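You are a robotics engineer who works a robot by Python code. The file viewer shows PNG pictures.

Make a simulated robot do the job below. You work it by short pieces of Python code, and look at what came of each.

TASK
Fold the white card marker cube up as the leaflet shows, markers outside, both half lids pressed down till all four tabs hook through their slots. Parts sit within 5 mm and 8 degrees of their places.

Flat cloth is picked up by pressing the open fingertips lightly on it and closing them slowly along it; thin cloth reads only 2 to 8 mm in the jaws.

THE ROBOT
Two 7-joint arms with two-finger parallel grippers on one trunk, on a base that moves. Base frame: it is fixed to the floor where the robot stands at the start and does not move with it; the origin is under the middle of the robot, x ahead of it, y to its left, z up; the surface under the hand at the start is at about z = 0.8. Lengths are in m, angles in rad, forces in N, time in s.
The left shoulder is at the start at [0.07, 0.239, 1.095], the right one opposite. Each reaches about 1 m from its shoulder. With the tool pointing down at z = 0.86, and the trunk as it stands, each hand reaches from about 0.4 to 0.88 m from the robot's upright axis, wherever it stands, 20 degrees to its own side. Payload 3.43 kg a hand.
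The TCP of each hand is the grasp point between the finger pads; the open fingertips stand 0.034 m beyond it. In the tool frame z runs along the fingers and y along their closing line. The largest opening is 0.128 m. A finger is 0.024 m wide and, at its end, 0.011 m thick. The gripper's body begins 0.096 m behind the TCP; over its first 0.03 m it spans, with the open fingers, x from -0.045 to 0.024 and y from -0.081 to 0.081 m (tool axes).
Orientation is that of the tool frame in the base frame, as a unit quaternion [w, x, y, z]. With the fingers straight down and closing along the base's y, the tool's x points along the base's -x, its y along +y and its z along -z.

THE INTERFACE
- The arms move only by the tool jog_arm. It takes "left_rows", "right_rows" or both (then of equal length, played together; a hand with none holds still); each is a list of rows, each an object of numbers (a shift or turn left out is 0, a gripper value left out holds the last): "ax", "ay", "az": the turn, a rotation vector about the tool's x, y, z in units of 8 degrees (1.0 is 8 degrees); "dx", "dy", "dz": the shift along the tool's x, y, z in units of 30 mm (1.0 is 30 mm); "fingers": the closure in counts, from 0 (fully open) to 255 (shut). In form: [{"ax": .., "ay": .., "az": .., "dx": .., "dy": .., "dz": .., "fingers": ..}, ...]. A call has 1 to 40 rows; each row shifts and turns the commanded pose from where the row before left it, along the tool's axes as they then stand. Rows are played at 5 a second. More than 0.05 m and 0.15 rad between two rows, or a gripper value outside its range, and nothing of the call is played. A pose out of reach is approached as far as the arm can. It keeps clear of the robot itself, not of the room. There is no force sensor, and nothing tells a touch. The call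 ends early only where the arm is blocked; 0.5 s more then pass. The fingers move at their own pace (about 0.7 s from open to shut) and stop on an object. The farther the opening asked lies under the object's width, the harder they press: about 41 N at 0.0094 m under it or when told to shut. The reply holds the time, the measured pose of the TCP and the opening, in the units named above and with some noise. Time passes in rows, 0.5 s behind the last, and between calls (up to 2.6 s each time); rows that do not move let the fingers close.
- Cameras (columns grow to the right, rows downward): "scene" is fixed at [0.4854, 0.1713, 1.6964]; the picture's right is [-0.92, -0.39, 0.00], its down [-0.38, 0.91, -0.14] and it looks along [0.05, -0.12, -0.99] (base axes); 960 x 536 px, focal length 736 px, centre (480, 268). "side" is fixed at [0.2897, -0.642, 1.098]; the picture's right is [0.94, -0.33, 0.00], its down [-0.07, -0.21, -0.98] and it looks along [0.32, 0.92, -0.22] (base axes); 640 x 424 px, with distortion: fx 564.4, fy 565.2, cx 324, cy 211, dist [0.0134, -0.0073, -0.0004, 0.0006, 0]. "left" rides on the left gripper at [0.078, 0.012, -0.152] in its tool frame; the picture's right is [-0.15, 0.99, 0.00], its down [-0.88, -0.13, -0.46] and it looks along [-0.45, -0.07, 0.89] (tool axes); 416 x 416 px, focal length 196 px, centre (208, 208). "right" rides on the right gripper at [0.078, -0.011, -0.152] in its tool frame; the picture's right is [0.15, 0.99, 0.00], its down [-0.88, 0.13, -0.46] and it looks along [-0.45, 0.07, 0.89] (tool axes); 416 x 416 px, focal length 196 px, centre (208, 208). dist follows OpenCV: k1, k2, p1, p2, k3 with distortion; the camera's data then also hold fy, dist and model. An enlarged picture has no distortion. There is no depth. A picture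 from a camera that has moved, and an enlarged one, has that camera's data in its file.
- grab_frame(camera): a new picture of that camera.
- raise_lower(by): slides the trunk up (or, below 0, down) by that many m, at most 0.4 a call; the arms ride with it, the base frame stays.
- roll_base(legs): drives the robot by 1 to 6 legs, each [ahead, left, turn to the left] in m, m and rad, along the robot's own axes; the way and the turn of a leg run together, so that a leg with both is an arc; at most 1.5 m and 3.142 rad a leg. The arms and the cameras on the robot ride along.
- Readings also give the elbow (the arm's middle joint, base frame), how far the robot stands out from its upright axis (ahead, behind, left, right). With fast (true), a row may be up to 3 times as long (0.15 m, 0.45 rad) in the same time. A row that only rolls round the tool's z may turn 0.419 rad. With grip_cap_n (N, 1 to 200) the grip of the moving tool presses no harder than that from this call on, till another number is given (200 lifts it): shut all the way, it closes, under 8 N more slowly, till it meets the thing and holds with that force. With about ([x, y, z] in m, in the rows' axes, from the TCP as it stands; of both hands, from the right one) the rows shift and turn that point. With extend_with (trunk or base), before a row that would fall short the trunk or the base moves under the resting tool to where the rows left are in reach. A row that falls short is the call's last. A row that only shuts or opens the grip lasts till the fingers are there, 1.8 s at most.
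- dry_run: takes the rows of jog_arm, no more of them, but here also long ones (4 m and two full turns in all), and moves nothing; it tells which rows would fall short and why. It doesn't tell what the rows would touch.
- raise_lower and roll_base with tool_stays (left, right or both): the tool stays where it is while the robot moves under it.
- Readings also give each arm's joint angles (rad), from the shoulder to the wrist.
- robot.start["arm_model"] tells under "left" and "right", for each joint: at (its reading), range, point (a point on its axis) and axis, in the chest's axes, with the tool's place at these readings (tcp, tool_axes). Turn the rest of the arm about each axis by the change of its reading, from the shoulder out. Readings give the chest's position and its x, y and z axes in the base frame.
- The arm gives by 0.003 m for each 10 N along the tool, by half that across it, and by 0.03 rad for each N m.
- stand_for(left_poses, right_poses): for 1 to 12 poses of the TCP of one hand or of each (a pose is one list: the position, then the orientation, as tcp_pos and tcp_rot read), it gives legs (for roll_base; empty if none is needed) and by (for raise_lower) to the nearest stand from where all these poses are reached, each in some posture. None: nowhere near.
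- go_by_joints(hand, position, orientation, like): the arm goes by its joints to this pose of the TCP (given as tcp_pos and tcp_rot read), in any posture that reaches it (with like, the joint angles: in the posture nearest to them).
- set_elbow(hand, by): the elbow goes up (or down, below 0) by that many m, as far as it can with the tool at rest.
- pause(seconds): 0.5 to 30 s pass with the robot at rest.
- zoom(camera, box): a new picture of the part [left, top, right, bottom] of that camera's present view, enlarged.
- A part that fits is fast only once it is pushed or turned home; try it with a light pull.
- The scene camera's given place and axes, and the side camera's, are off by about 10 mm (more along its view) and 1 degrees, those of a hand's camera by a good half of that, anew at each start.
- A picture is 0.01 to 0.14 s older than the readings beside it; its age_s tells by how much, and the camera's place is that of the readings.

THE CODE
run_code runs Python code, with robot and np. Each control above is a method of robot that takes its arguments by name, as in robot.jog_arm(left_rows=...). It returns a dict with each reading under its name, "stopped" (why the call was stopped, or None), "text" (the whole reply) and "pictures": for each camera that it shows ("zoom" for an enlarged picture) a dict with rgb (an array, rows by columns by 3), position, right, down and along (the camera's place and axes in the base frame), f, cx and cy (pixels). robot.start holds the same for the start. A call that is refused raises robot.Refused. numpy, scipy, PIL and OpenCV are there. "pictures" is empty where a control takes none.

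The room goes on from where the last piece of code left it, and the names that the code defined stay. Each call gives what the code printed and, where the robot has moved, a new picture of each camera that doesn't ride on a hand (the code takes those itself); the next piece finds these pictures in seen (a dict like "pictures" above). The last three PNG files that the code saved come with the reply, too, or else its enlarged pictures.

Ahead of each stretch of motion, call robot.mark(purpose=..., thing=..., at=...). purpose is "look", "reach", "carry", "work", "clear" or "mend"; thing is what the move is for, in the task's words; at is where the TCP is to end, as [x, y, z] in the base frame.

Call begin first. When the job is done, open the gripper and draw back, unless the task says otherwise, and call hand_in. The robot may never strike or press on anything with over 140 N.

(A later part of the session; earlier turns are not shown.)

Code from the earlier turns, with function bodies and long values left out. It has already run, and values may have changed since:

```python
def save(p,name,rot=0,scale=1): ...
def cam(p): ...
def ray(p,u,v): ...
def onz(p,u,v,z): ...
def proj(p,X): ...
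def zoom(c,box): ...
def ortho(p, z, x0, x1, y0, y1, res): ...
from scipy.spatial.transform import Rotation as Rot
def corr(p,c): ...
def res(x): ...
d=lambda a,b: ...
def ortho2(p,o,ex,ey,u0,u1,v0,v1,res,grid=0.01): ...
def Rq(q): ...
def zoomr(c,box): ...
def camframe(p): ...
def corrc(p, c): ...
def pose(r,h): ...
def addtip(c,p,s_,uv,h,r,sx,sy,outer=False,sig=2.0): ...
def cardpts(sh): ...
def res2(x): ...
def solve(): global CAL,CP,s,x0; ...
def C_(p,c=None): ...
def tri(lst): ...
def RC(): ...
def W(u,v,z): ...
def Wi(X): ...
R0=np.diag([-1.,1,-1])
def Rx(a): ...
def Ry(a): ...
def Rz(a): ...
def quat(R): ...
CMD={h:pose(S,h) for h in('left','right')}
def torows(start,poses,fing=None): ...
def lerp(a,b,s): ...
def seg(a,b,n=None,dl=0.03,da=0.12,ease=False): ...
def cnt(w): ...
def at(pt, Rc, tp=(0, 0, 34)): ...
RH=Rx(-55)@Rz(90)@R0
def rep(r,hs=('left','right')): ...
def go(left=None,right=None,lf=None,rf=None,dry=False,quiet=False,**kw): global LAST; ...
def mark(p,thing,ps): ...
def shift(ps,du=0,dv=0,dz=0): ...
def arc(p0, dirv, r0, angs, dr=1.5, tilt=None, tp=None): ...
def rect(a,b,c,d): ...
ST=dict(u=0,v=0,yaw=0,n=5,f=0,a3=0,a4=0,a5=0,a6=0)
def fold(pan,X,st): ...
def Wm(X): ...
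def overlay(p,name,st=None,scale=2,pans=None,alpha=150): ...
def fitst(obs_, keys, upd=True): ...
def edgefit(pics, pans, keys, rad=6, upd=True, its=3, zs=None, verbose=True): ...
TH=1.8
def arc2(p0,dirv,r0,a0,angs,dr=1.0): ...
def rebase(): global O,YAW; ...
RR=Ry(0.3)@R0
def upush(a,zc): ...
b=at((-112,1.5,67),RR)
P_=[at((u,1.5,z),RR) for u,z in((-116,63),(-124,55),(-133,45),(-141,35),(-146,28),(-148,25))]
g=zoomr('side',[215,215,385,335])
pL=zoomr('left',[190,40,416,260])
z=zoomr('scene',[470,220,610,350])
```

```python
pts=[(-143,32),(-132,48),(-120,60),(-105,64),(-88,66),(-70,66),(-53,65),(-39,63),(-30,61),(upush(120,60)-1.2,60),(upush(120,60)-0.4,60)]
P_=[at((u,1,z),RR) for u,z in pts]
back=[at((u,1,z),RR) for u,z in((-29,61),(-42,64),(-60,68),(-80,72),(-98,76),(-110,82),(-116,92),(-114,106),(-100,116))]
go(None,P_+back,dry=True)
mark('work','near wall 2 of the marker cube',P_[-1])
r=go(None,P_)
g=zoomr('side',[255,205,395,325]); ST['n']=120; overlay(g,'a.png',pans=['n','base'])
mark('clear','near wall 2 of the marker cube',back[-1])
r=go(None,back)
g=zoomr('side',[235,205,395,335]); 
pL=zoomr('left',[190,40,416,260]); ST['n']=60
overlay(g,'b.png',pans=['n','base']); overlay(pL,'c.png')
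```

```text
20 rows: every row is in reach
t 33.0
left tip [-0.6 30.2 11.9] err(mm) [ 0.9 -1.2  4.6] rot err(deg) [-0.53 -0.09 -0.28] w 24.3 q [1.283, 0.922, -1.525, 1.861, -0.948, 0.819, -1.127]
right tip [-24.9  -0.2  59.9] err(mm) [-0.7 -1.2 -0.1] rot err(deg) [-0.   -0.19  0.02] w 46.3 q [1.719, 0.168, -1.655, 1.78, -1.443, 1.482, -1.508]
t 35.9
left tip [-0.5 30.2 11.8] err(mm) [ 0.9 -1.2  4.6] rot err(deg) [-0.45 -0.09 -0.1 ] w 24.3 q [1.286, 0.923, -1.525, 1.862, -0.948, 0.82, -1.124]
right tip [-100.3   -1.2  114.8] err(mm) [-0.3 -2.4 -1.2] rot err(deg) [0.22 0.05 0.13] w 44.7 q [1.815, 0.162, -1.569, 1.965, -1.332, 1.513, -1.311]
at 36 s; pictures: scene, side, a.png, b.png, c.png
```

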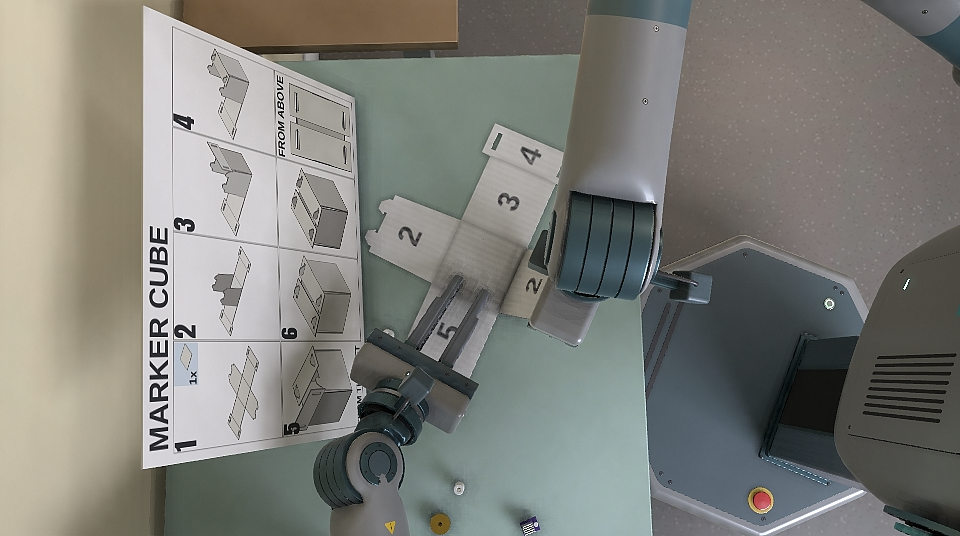

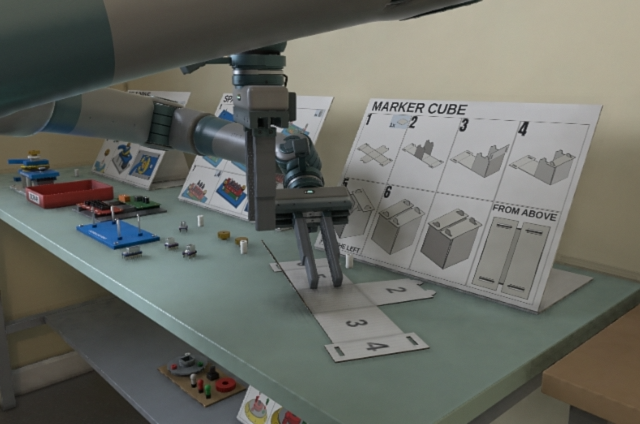

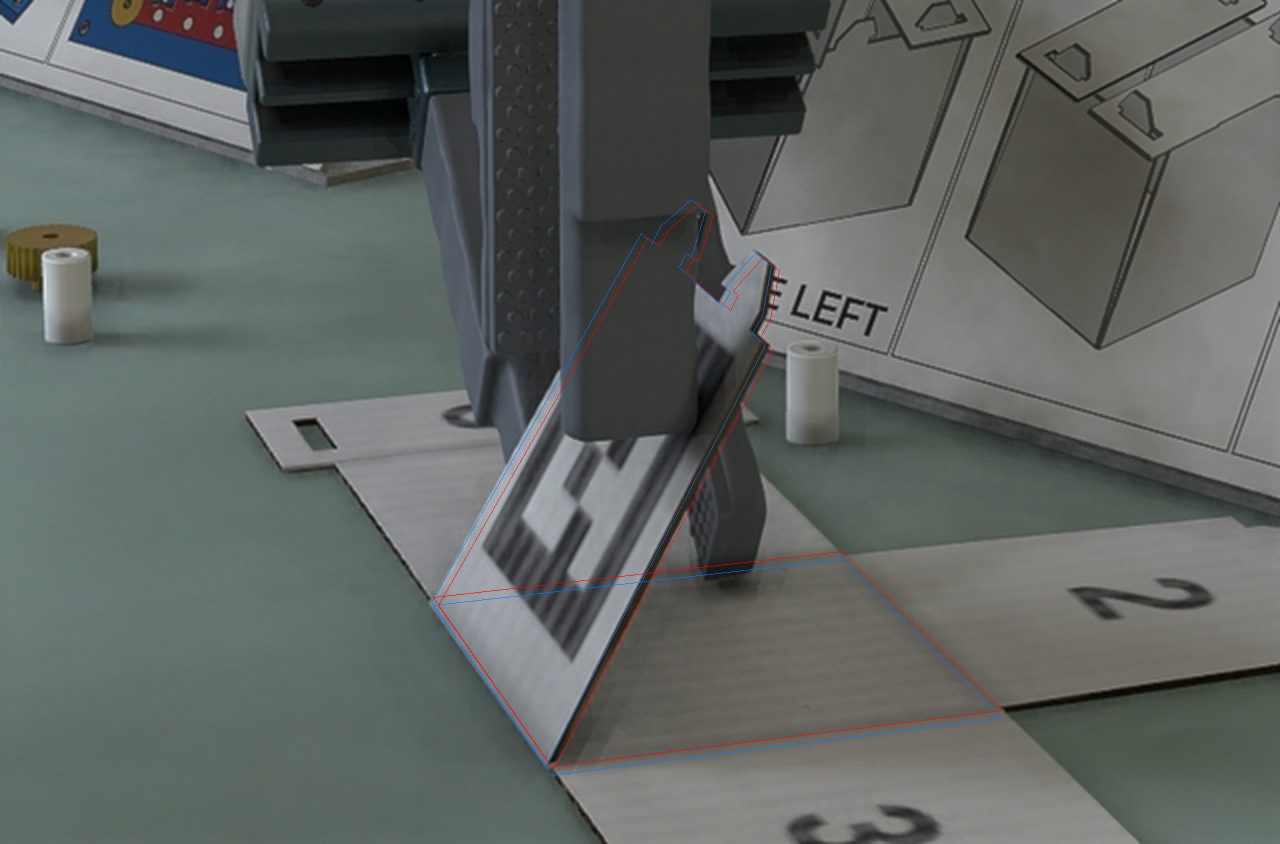

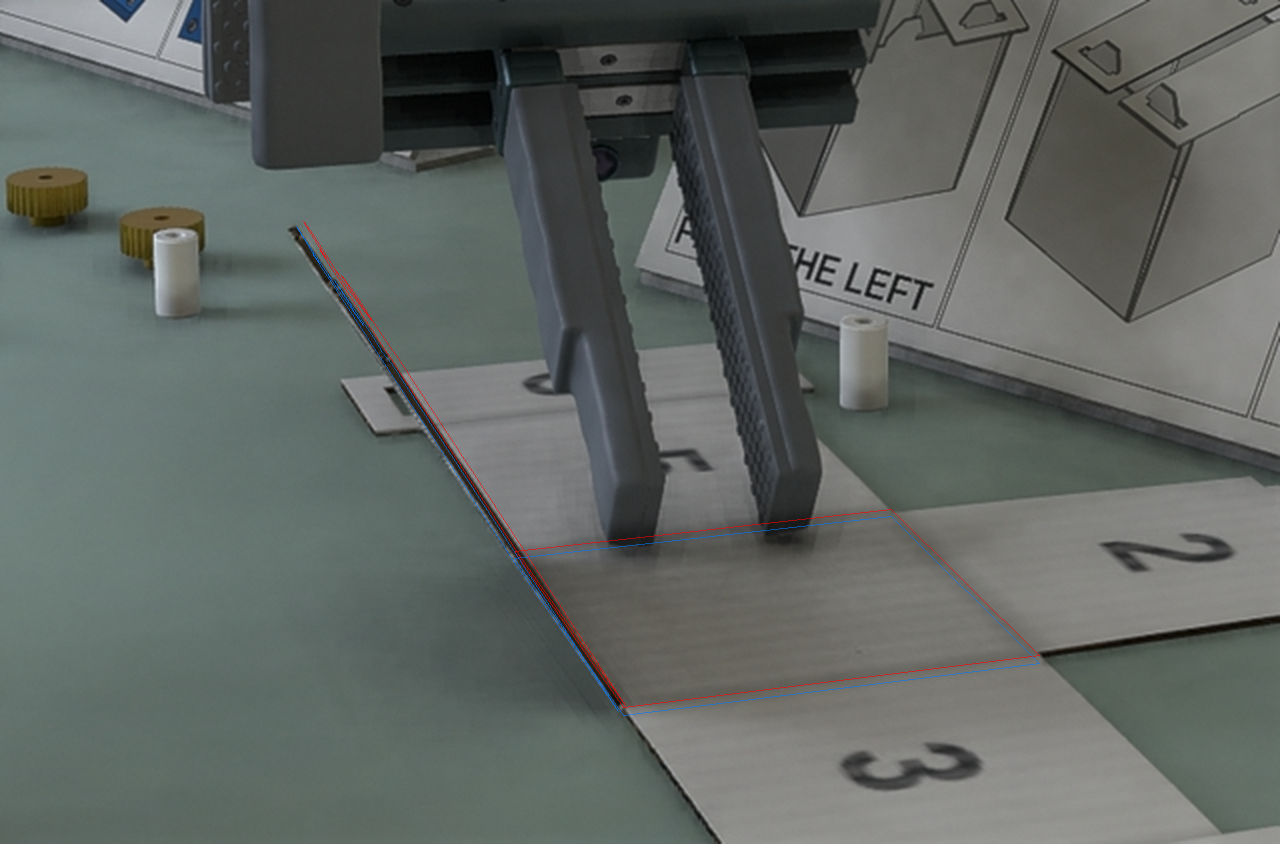

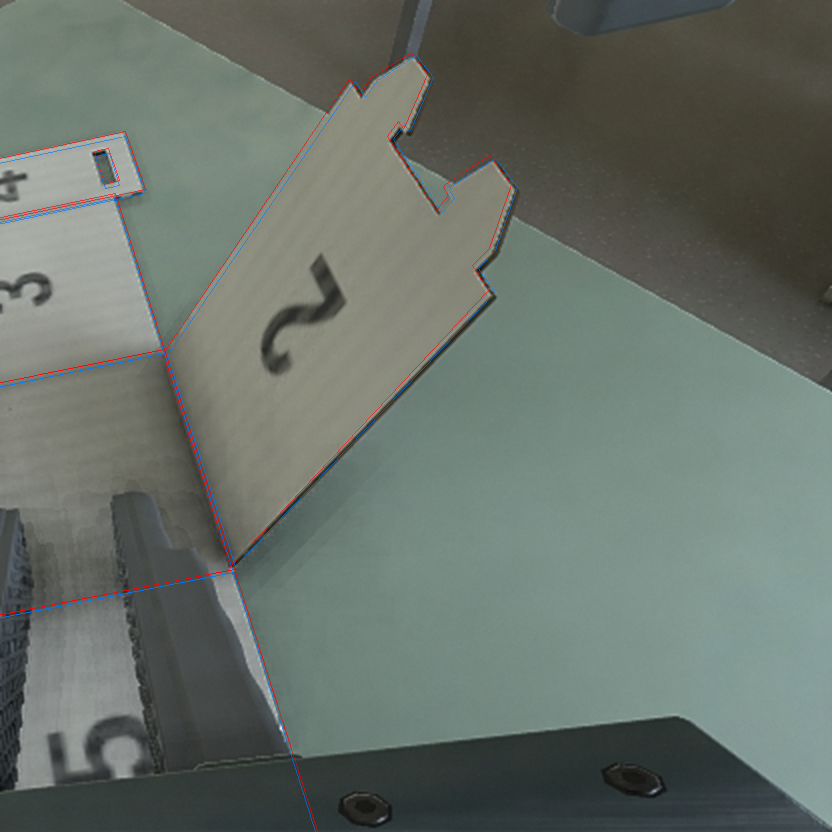

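```python
ST['n']=59.5
z=zoomr('scene',[350,110,620,430]); edgefit([z],['f','3','4'],['u','v','yaw'],upd=False)
ortho2(C_(z),W(0,0,2),RC()[:,0],RC()[:,1],-0.06,0.2,-0.1,0.2,0.0003,0.02).save('c.png')
from scipy.interpolate import PchipInterpolator
def smooth(ps,n=None,dl=0.03,da=0.11,ease=True):
    # flowing path through poses
    T=np.array([p[0] for p in ps]); R0_=ps[0][1]; V=np.array([Rot.from_matrix(R0_.T@p[1]).as_rotvec() for p in ps])
    d=np.maximum(np.linalg.norm(np.diff(T,axis=0),axis=1)/dl,np.linalg.norm(np.diff(V,axis=0),axis=1)/da)+1e-6
    s_=np.concatenate([[0],np.cumsum(d)])
    if n is None: n=int(np.ceil(s_[-1]*(1.35 if ease else 1)))
    x=np.arange(1,n+1)/n
    if ease: x=0.35*x+0.65*x*x*(3-2*x)
    fT=PchipInterpolator(s_,T); fV=PchipInterpolator(s_,V)
    return [(fT(k*s_[-1]),R0_@Rot.from_rotvec(fV(k*s_[-1])).as_matrix()) for k in x]
RR=Ry(0.2)@R0
fp=at((102,1,4.5),RR)
P_=smooth([CMD['right'],at((-30,1,116),RR),at((60,1,85),RR),at((98,1,35),RR),fp])
def about(ps,c,axis,ang):
    Q=Rot.from_rotvec(RC()@np.array(axis,float)*np.radians(ang)).as_matrix(); cw=W(*c)
    return (cw+Q@(ps[0]-cw),Q@ps[1])
go(None,P_+[about(fp,(45,0,0.9),(0,-1,0),a) for a in range(5,40,5)],dry=True)
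mark('reach','far wall 2 of the marker cube',fp)
r=go(None,P_,rf=cnt(94),grip_cap_n=10)
g=zoomr('side',[340,245,460,325]); save(g,'a.png',scale=2)
p=zoomr('right',[130,150,290,270]); overlay(p,'b.png')
```

```text
{'u': np.float64(-0.14), 'v': np.float64(-0.49), 'yaw': np.float64(0.26)} 211 inl 0.99
19 rows: every row is in reach
t 38.6
left tip [-0.6 30.2 11.9] err(mm) [ 0.9 -1.2  4.6] rot err(deg) [-0.53 -0.09 -0.28] w 24.3 q [1.283, 0.922, -1.527, 1.861, -0.948, 0.819, -1.126]
right tip [101.7  -0.3   4. ] err(mm) [-0.1 -1.3 -0.5] rot err(deg) [-0.01  0.26  0.02] w 93.8 q [1.607, 0.105, -1.684, 1.333, -1.506, 1.471, -1.885]
at 39 s; pictures: scene, side, c.png, a.png, b.png
```

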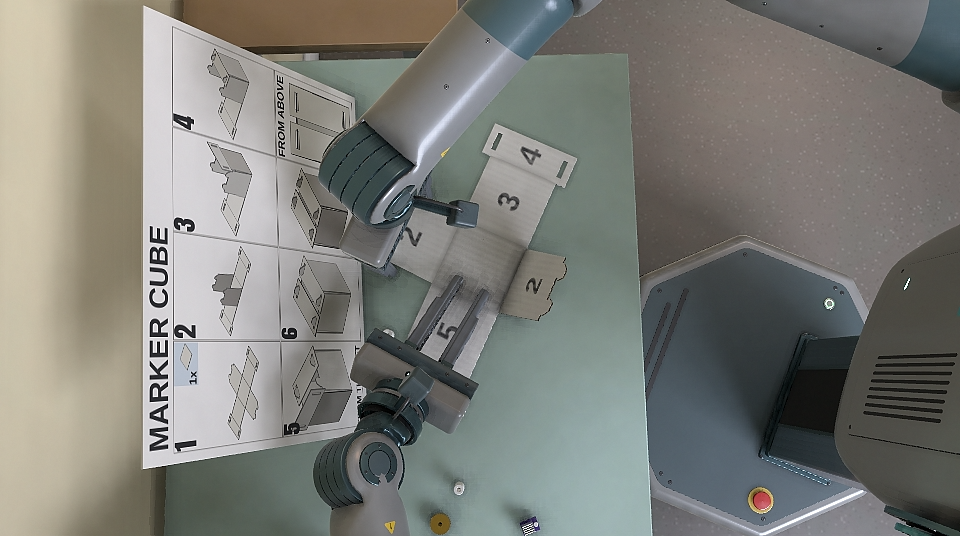

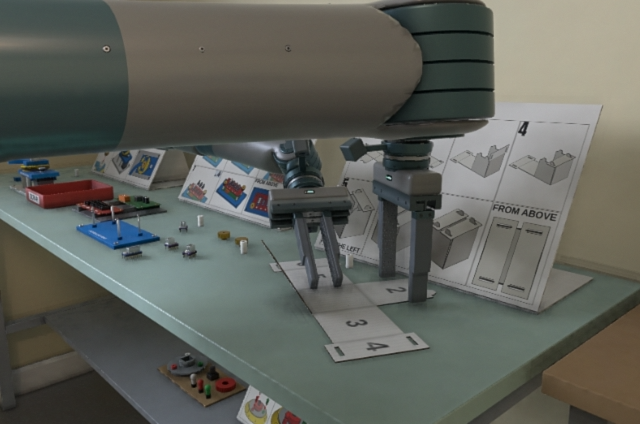

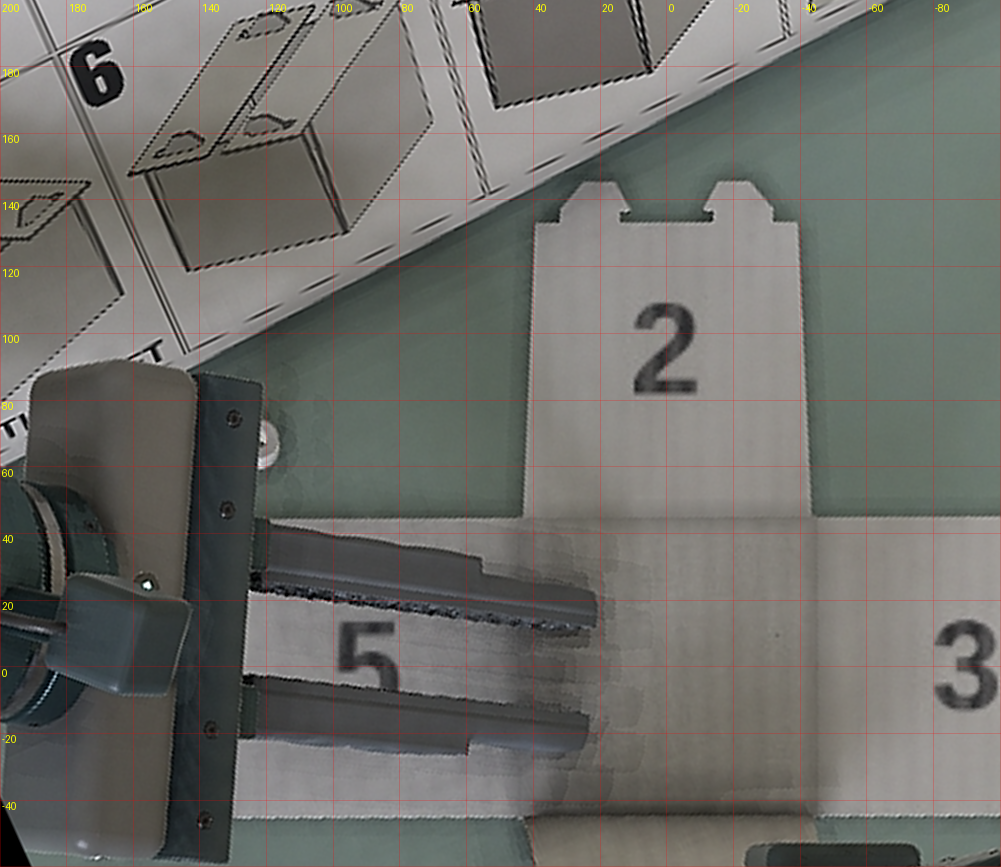

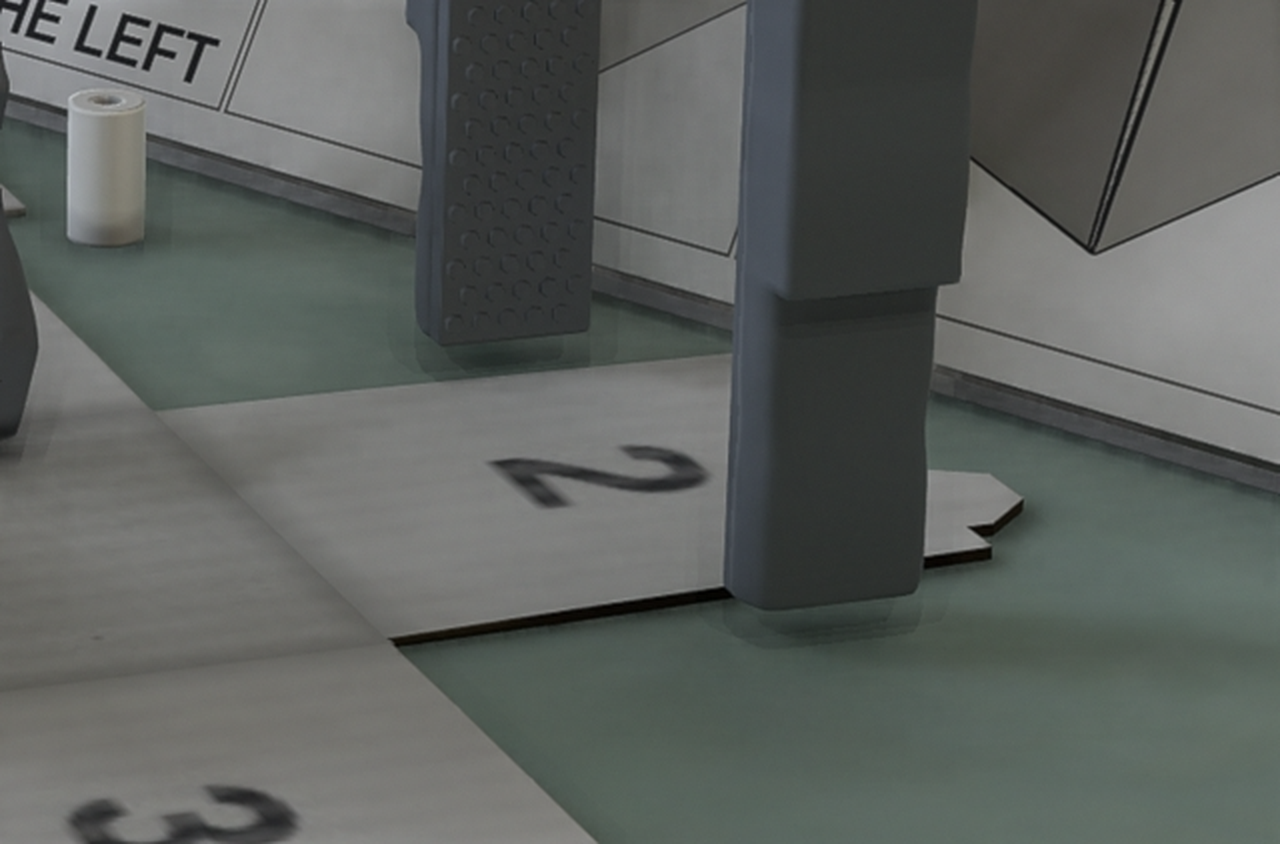

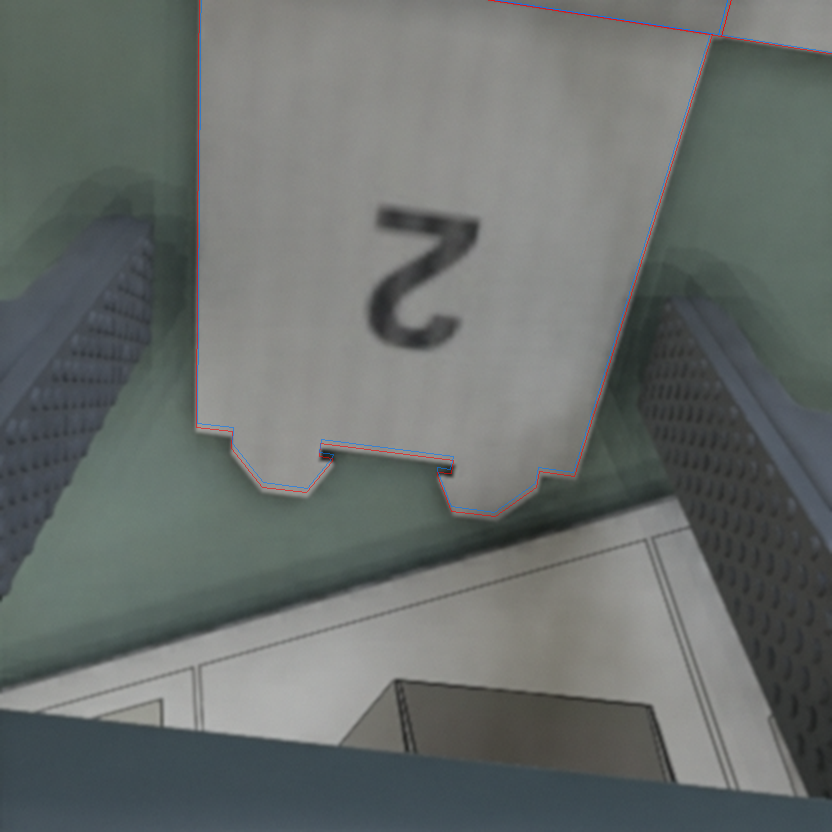

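```python
fp2=shift(about(CMD['right'],(102,0,4),(0,1,0),-0.35),0,0.3,-4.6)
mark('reach','far wall 2 of the marker cube',fp2)
r=go(None,seg(CMD['right'],fp2,n=2),rf=[cnt(92),cnt(88)],quiet=True)
r=go(None,[fp2],rf=cnt(72),grip_cap_n=10)
assert 0.079<r['right_width']<0.085
D=(-33,-10)
up=about(fp2,(45,0,0.9),(0,-1,0),4)
l0=CMD['left']; l1=shift(l0,0,0,8)
l2=at((D[0],39.5+D[1],5),RH,(-12,0,34)); l3=at((D[0],39.5+D[1],-2.8),RH,(-12,0,34))
L=[shift(l0,0,0,4),l1]+seg(l1,l2,n=5,ease=True)+seg(l2,l3,n=2)
Rr=[about(fp2,(45,0,0.9),(0,-1,0),2),up]+seg(up,shift(up,*D),n=5,ease=True)
mark('carry','card marker cube, away from the leaflet',Rr[-1])
r=go(L,Rr)
ST.update(u=D[0],v=D[1],f=4)
z=zoomr('scene',[370,110,640,430]); g=zoomr('side',[225,225,445,385])
edgefit([z,g],['3','4'],['u','v','yaw'],rad=10); edgefit([z,g],['3','4'],['u','v','yaw'],rad=4)
overlay(g,'a.png'); overlay(z,'b.png',scale=1.5)
```

```text
t 40.8
left tip [-0.6 30.3 11.8] err(mm) [ 0.9 -1.2  4.6] rot err(deg) [-0.34 -0.06 -0.21] w 24.3 q [1.283, 0.922, -1.525, 1.861, -0.948, 0.819, -1.126]
right tip [101.9  -0.3   1.1] err(mm) [-0.2 -1.4  1.2] rot err(deg) [-0.34 -0.2   0.13] w 81.5 q [1.606, 0.103, -1.691, 1.344, -1.52, 1.464, -1.873]
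t 43.0
left tip [-32.7  22.5  11. ] err(mm) [0.5 0.  3.8] rot err(deg) [-0.38 -0.04 -0.39] w 24.3 q [1.297, 0.977, -1.581, 2.019, -1.063, 0.681, -0.967]
right tip [ 69.2 -10.    4.3] err(mm) [ 0.2 -1.3  0.4] rot err(deg) [ 0.06 -0.09  0.25] w 81.4 q [1.646, 0.162, -1.733, 1.56, -1.569, 1.408, -1.712]
{'u': np.float64(-33.04), 'v': np.float64(-9.55), 'yaw': np.float64(0.3)} 299 inl 0.8
{'u': np.float64(-33.01), 'v': np.float64(-9.57), 'yaw': np.float64(0.28)} 302 inl 0.81
at 43 s; pictures: scene, side, a.png, b.png
```

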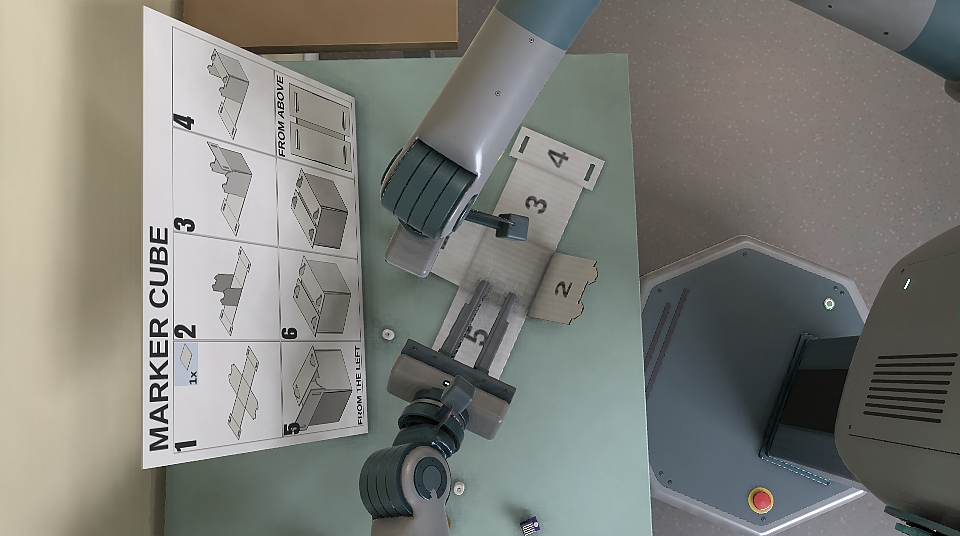

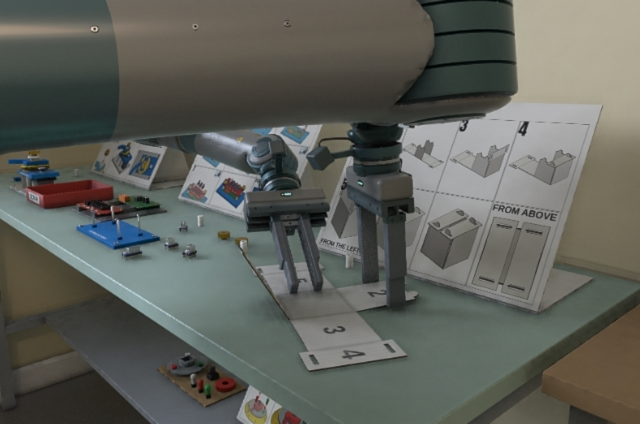

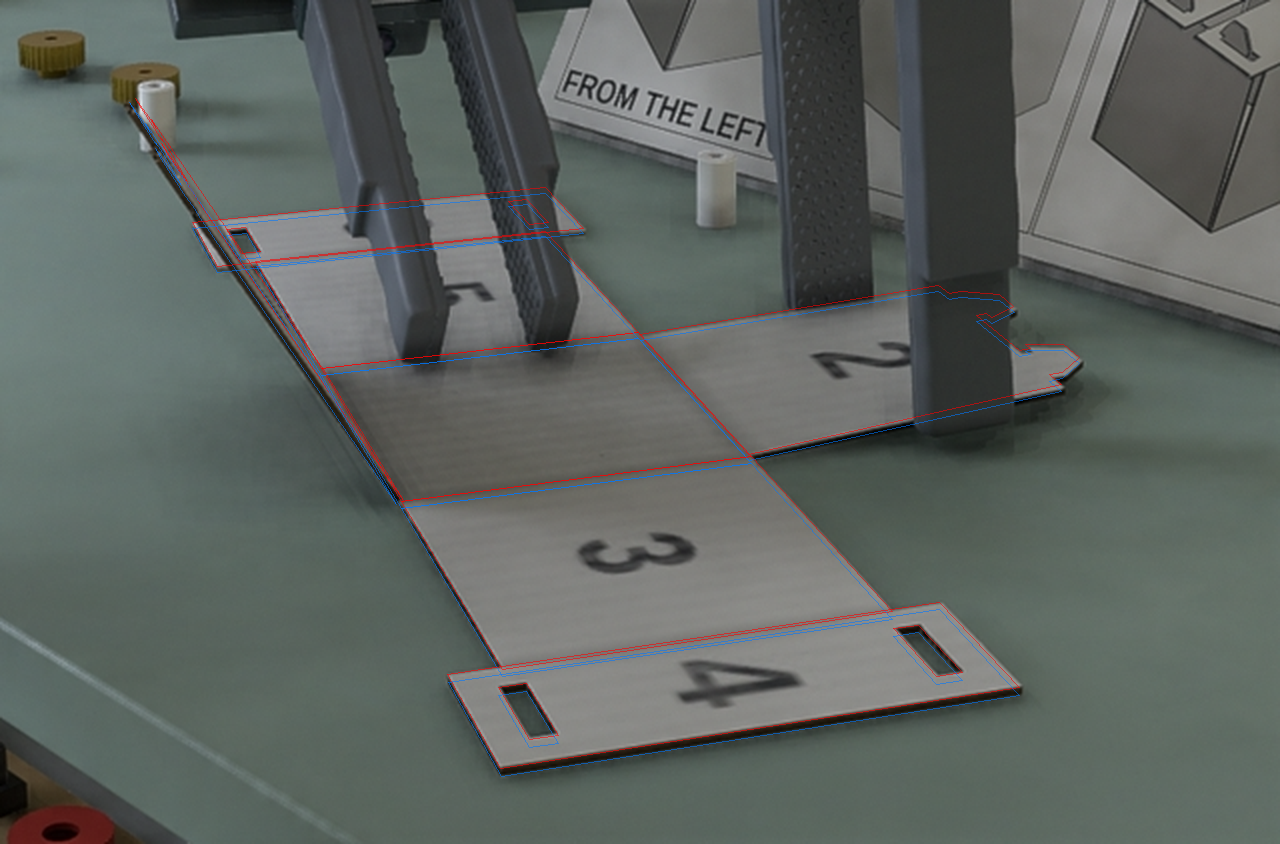

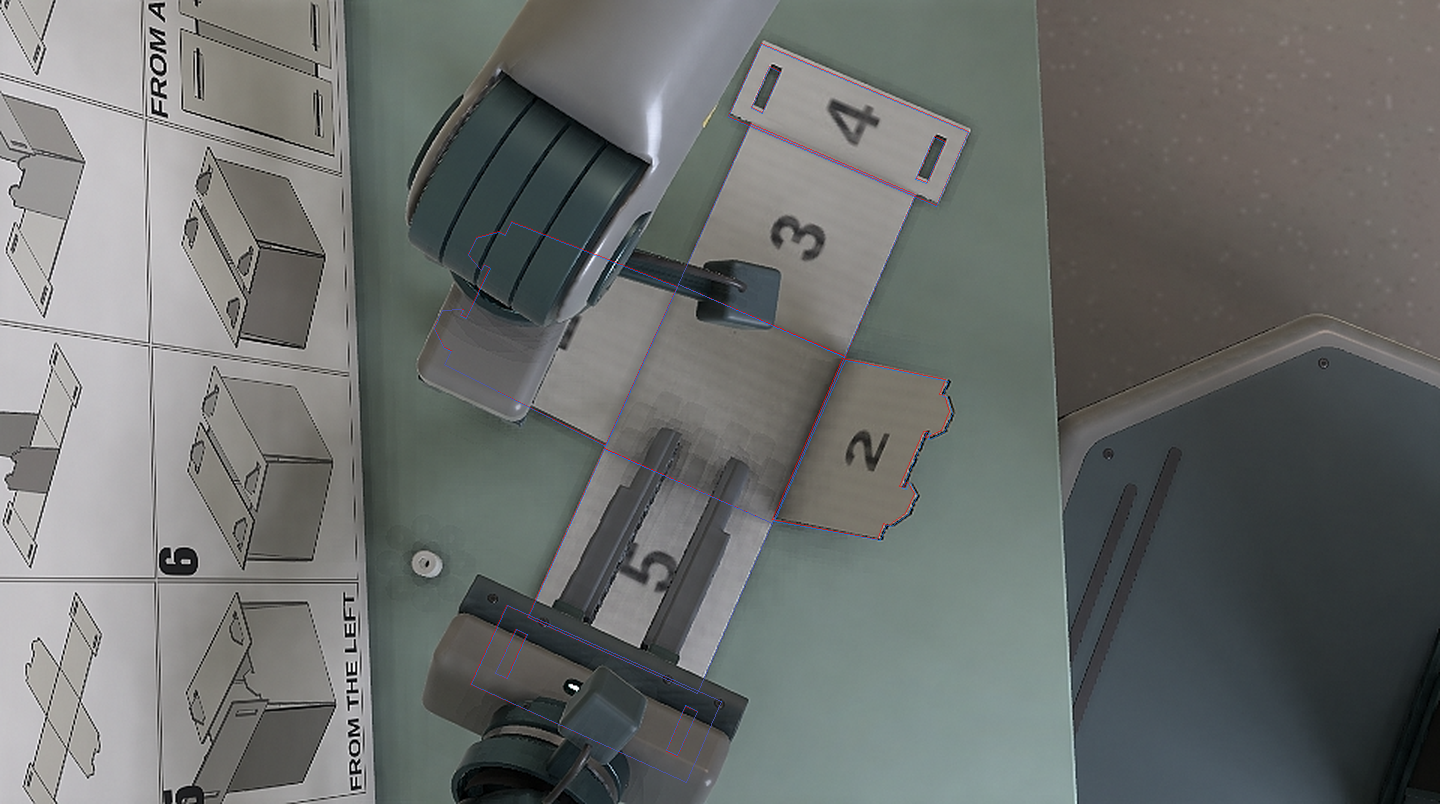

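```python
rebase()
LEAF=lambda X: 148+33.7+0.55*X[2]-(0.889*X[0]+0.458*X[1])
p0=CMD['right']
A=[about(p0,(45,0,0.9),(0,-1,0),a-4) for a in(6,10,15,21,27,33,38,40)]
go(None,A,dry=True)
mark('work','far wall 2 of the marker cube',A[-1])
r=go(None,A)
g=zoomr('side',[255,205,435,345]); ST['f']=40; overlay(g,'a.png',pans=['f','n','base'])
pL=zoomr('left',[60,60,330,260]); overlay(pL,'b.png')
```

```text
8 rows: every row is in reach
t 45.7
left tip [ 0.1 32.  11. ] err(mm) [0.1 0.  3.7] rot err(deg) [-0.6  -0.05 -0.39] w 24.3 q [1.295, 0.979, -1.58, 2.018, -1.061, 0.679, -0.969]
right tip [90.2 -1.1 36.9] err(mm) [ 0.7 -1.4  0. ] rot err(deg) [-0.22 -0.35  0.06] w 73.3 q [1.745, 0.119, -1.901, 2.053, -2.21, 1.522, -1.073]
at 46 s; pictures: scene, side, a.png, b.png
```

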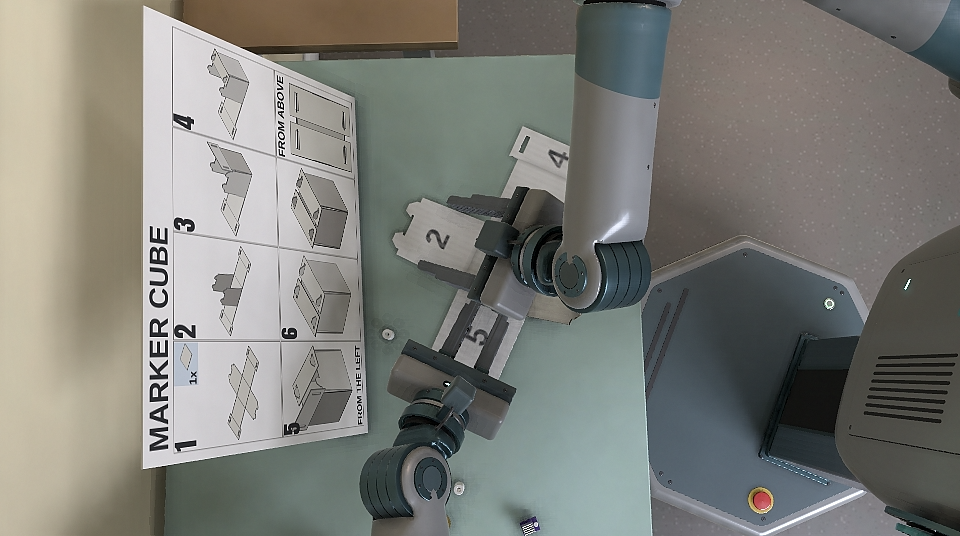

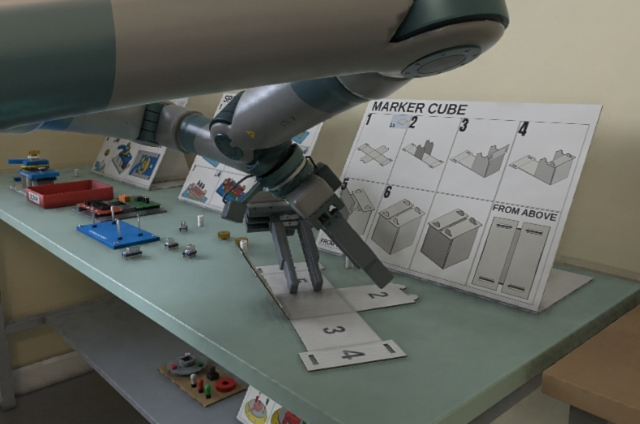

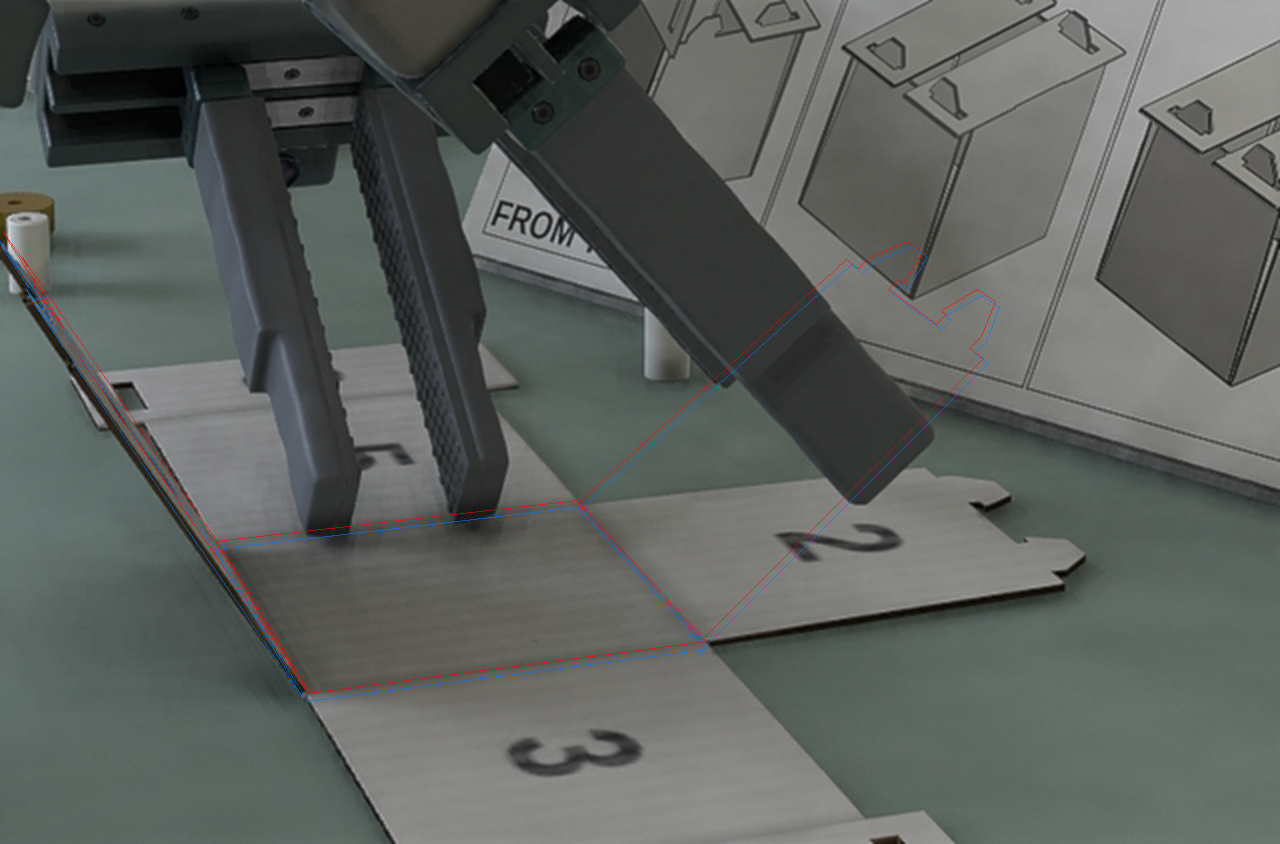

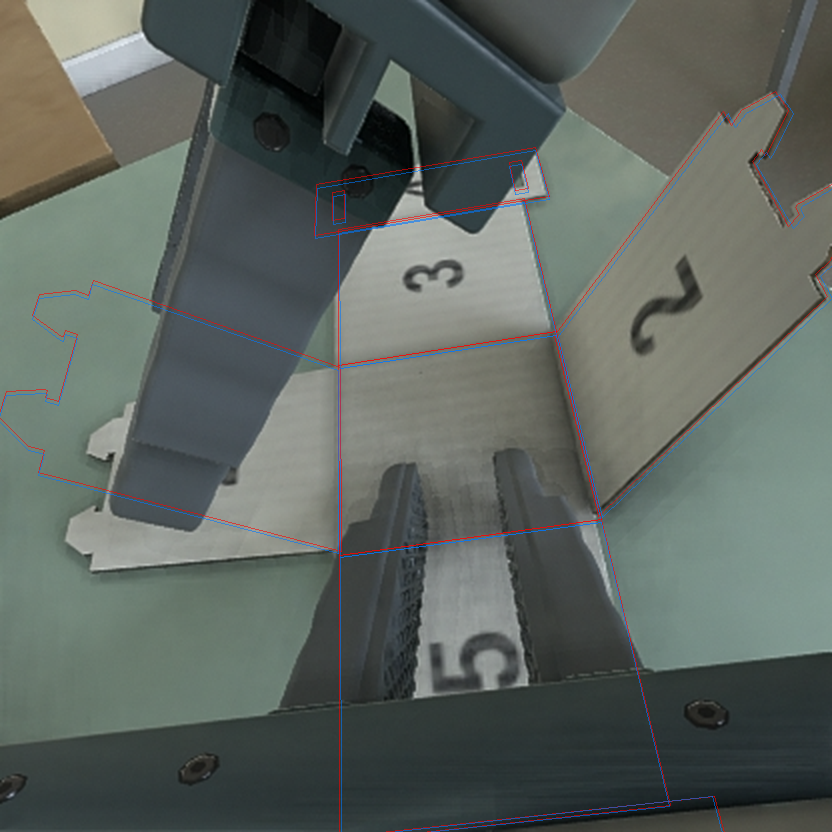

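```python
ST['f']=1.5
g=zoomr('side',[335,265,435,325]); edgefit([g],['f'],['f']); 
z=zoomr('scene',[370,110,640,430]); edgefit([z],['f','4'],['u','v','yaw'],upd=False)
overlay(g,'c.png',pans=['f','base'])
RR=R0
f1_=at((121,1,14),RR); f2_=at((121,1,-1.0),RR)
P_=smooth([CMD['right'],at((112,1,30),Ry(-12)@R0),f1_,at((121,1,3),RR)],ease=False,da=0.1)+[at((121,1,0.5),RR),f2_]
print(len(P_))
mark('mend','far wall 2 of the marker cube',f2_)
r=go([shift(CMD['left'],0,0,1.5)],P_,rf=[cnt(92)]*(len(P_)-1)+[cnt(87)])
g=zoomr('side',[335,255,435,325]); save(g,'a.png',scale=2)
p=zoomr('right',[130,150,290,270]); overlay(p,'b.png')
```

```text
{'f': np.float64(0.15)} 78 inl 0.42
{'u': np.float64(0.18), 'v': np.float64(-1.45), 'yaw': np.float64(-0.29)} 122 inl 0.94
10
t 48.6
left tip [ 0.6 32.5 11.1] err(mm) [0.6 0.4 2.4] rot err(deg) [-0.34 -0.01 -0.32] w 24.3 q [1.299, 0.979, -1.581, 2.019, -1.065, 0.682, -0.965]
right tip [122.5  -0.4  -0.4] err(mm) [ 1.5 -1.4  0.6] rot err(deg) [-0.11 -0.   -0.15] w 89.7 q [1.627, 0.133, -1.724, 1.414, -1.496, 1.435, -1.84]
at 49 s; pictures: scene, side, c.png, a.png, b.png
```

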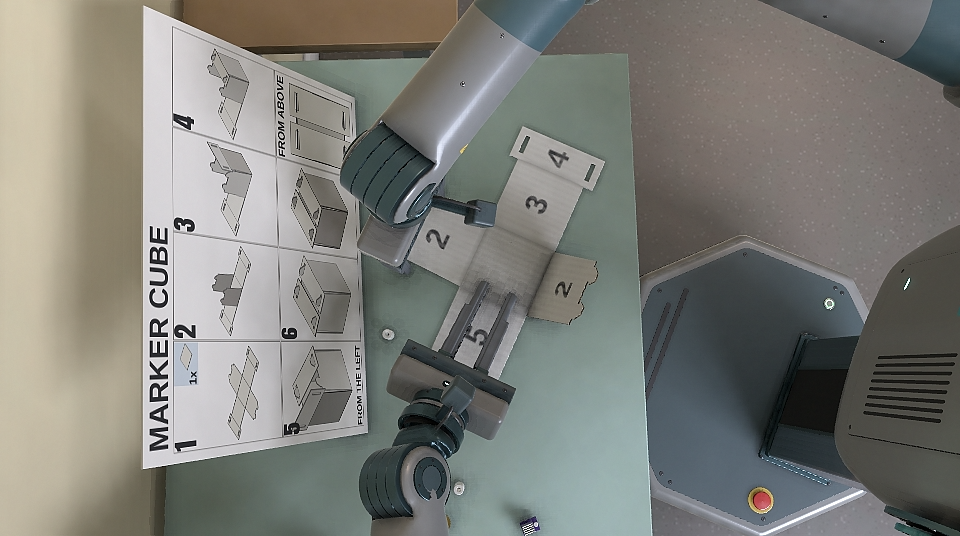

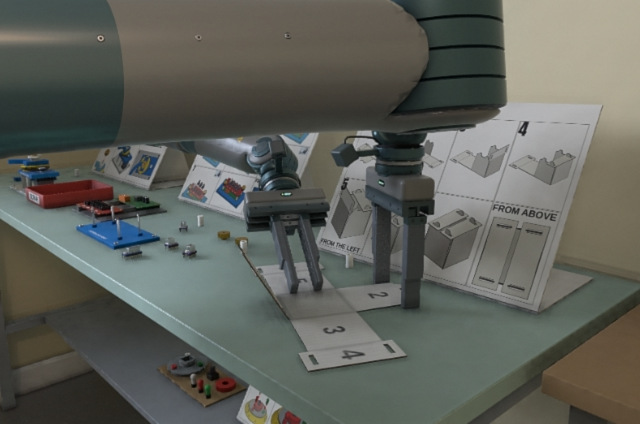

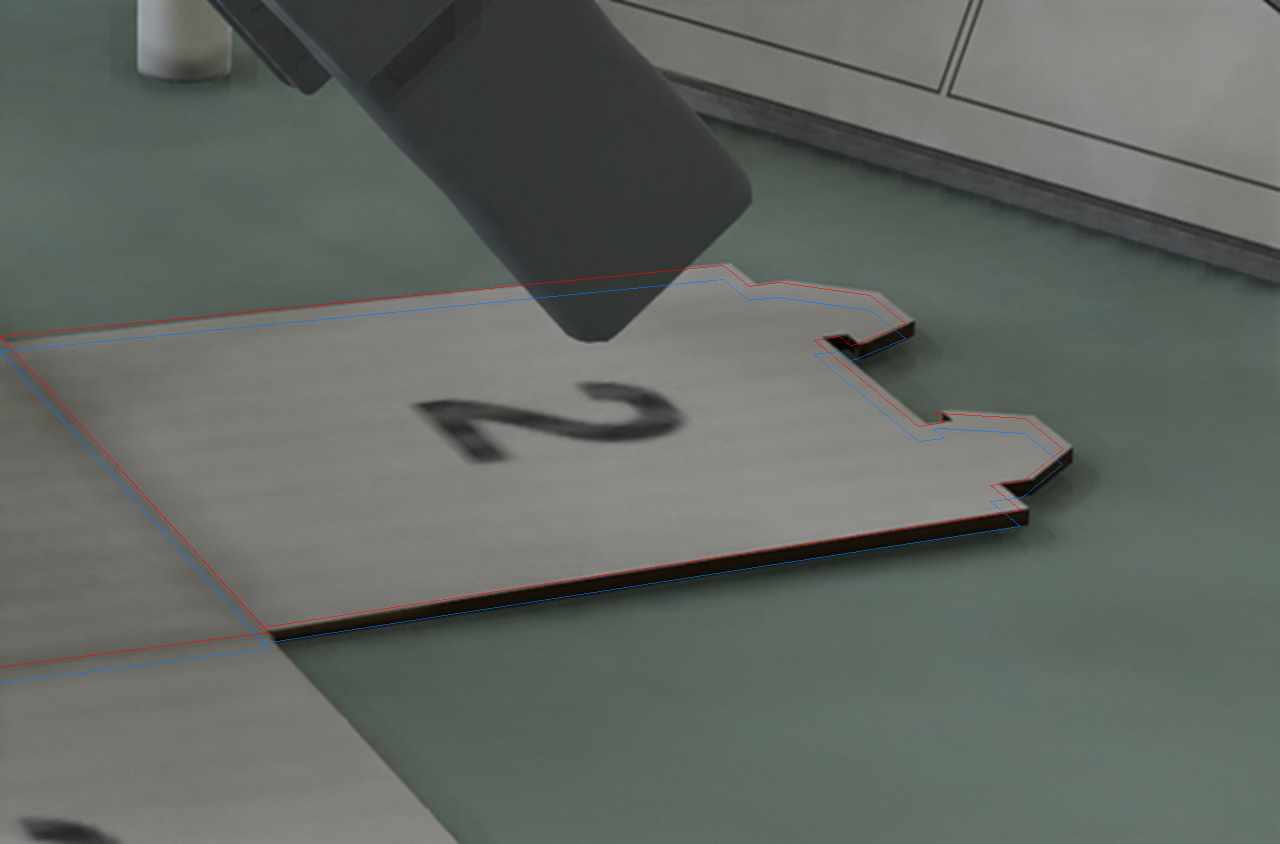

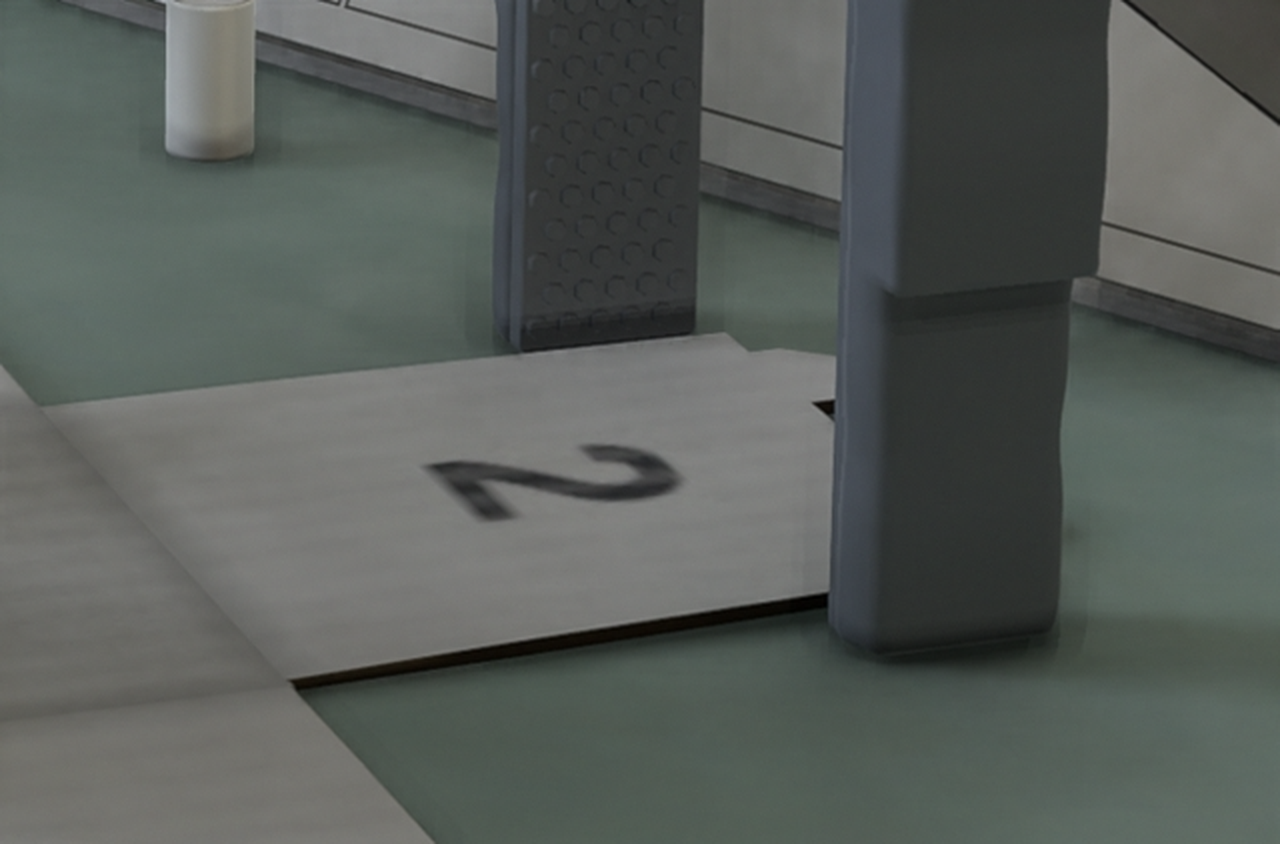

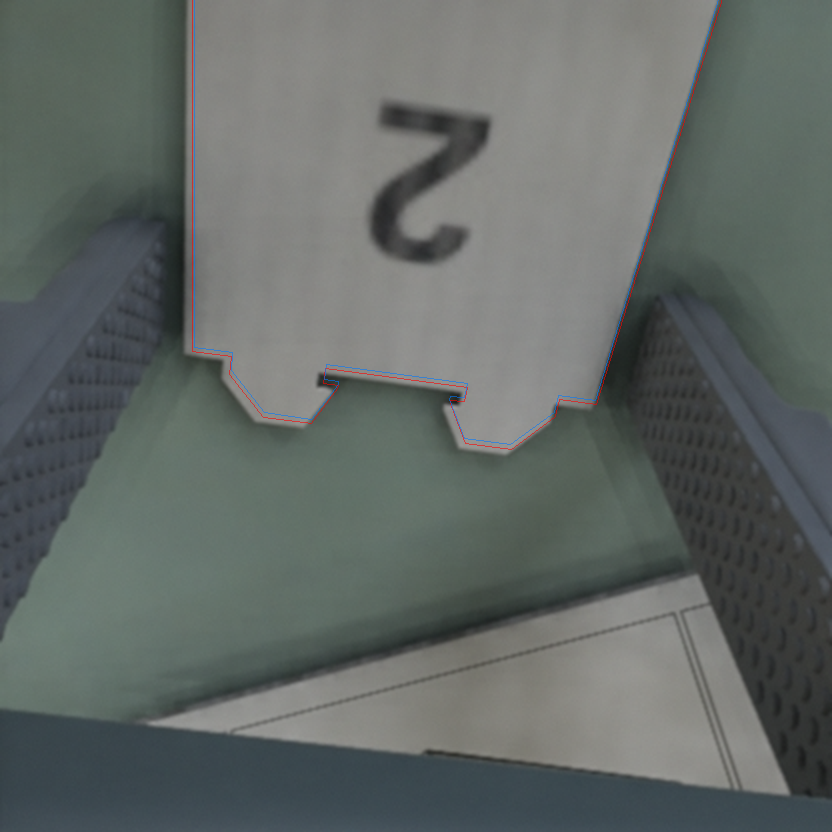

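```python
ST['f']=0
p1=shift(CMD['right'],0,-0.4,-1.0)
mark('reach','far wall 2 of the marker cube',p1)
r=go(None,[p1,p1],rf=[cnt(85),cnt(76)],grip_cap_n=8)
r=go(None,[p1],rf=cnt(75.5))
t,R=pose(r,'right'); tip=Wi(t+R@np.array([0,0,0.034]))
assert 0.078<r['right_width']<0.082 and tip[2]<0.4
r0=tip[0]-12+3-45
p2=shift(p1,0,0,1.0)
A=[p2]+arc2(p2,(-1,0),r0,0,[2,4.5,7.5,11,15,19,24,29,34,38,40],dr=0)
mark('work','far wall 2 of the marker cube',A[-1])
r=go(None,A)
g=zoomr('side',[295,215,445,335]); ST['f']=40; overlay(g,'a.png',pans=['f','base'])
pL=zoomr('left',[60,60,330,260]); overlay(pL,'b.png')
```

```text
t 49.6
left tip [ 0.5 32.6 11.1] err(mm) [0.5 0.5 2.4] rot err(deg) [-0.34 -0.01 -0.32] w 24.3 q [1.299, 0.977, -1.581, 2.018, -1.065, 0.682, -0.965]
right tip [122.6  -0.4  -0.5] err(mm) [ 1.5 -1.   1.5] rot err(deg) [ 0.   -0.11 -0.03] w 80.0 q [1.627, 0.134, -1.724, 1.415, -1.497, 1.433, -1.84]
t 49.9
left tip [ 0.5 32.6 11.1] err(mm) [0.5 0.5 2.4] rot err(deg) [-0.34 -0.01 -0.32] w 24.3 q [1.299, 0.977, -1.581, 2.018, -1.065, 0.682, -0.965]
right tip [122.7  -0.4  -0.5] err(mm) [ 1.6 -1.   1.5] rot err(deg) [ 0.   -0.11 -0.03] w 79.7 q [1.627, 0.134, -1.724, 1.415, -1.497, 1.433, -1.84]
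t 52.7
left tip [ 0.7 32.6 11.2] err(mm) [0.7 0.5 2.5] rot err(deg) [-0.45 -0.04 -0.21] w 24.3 q [1.299, 0.979, -1.581, 2.019, -1.065, 0.682, -0.965]
right tip [105.2  -0.4  42.7] err(mm) [ 0.2 -0.9 -0.4] rot err(deg) [-0.23 -0.12 -0.03] w 80.0 q [1.686, 0.15, -1.689, 1.48, -1.457, 1.48, -1.791]
at 53 s; pictures: scene, side, a.png, b.png
```

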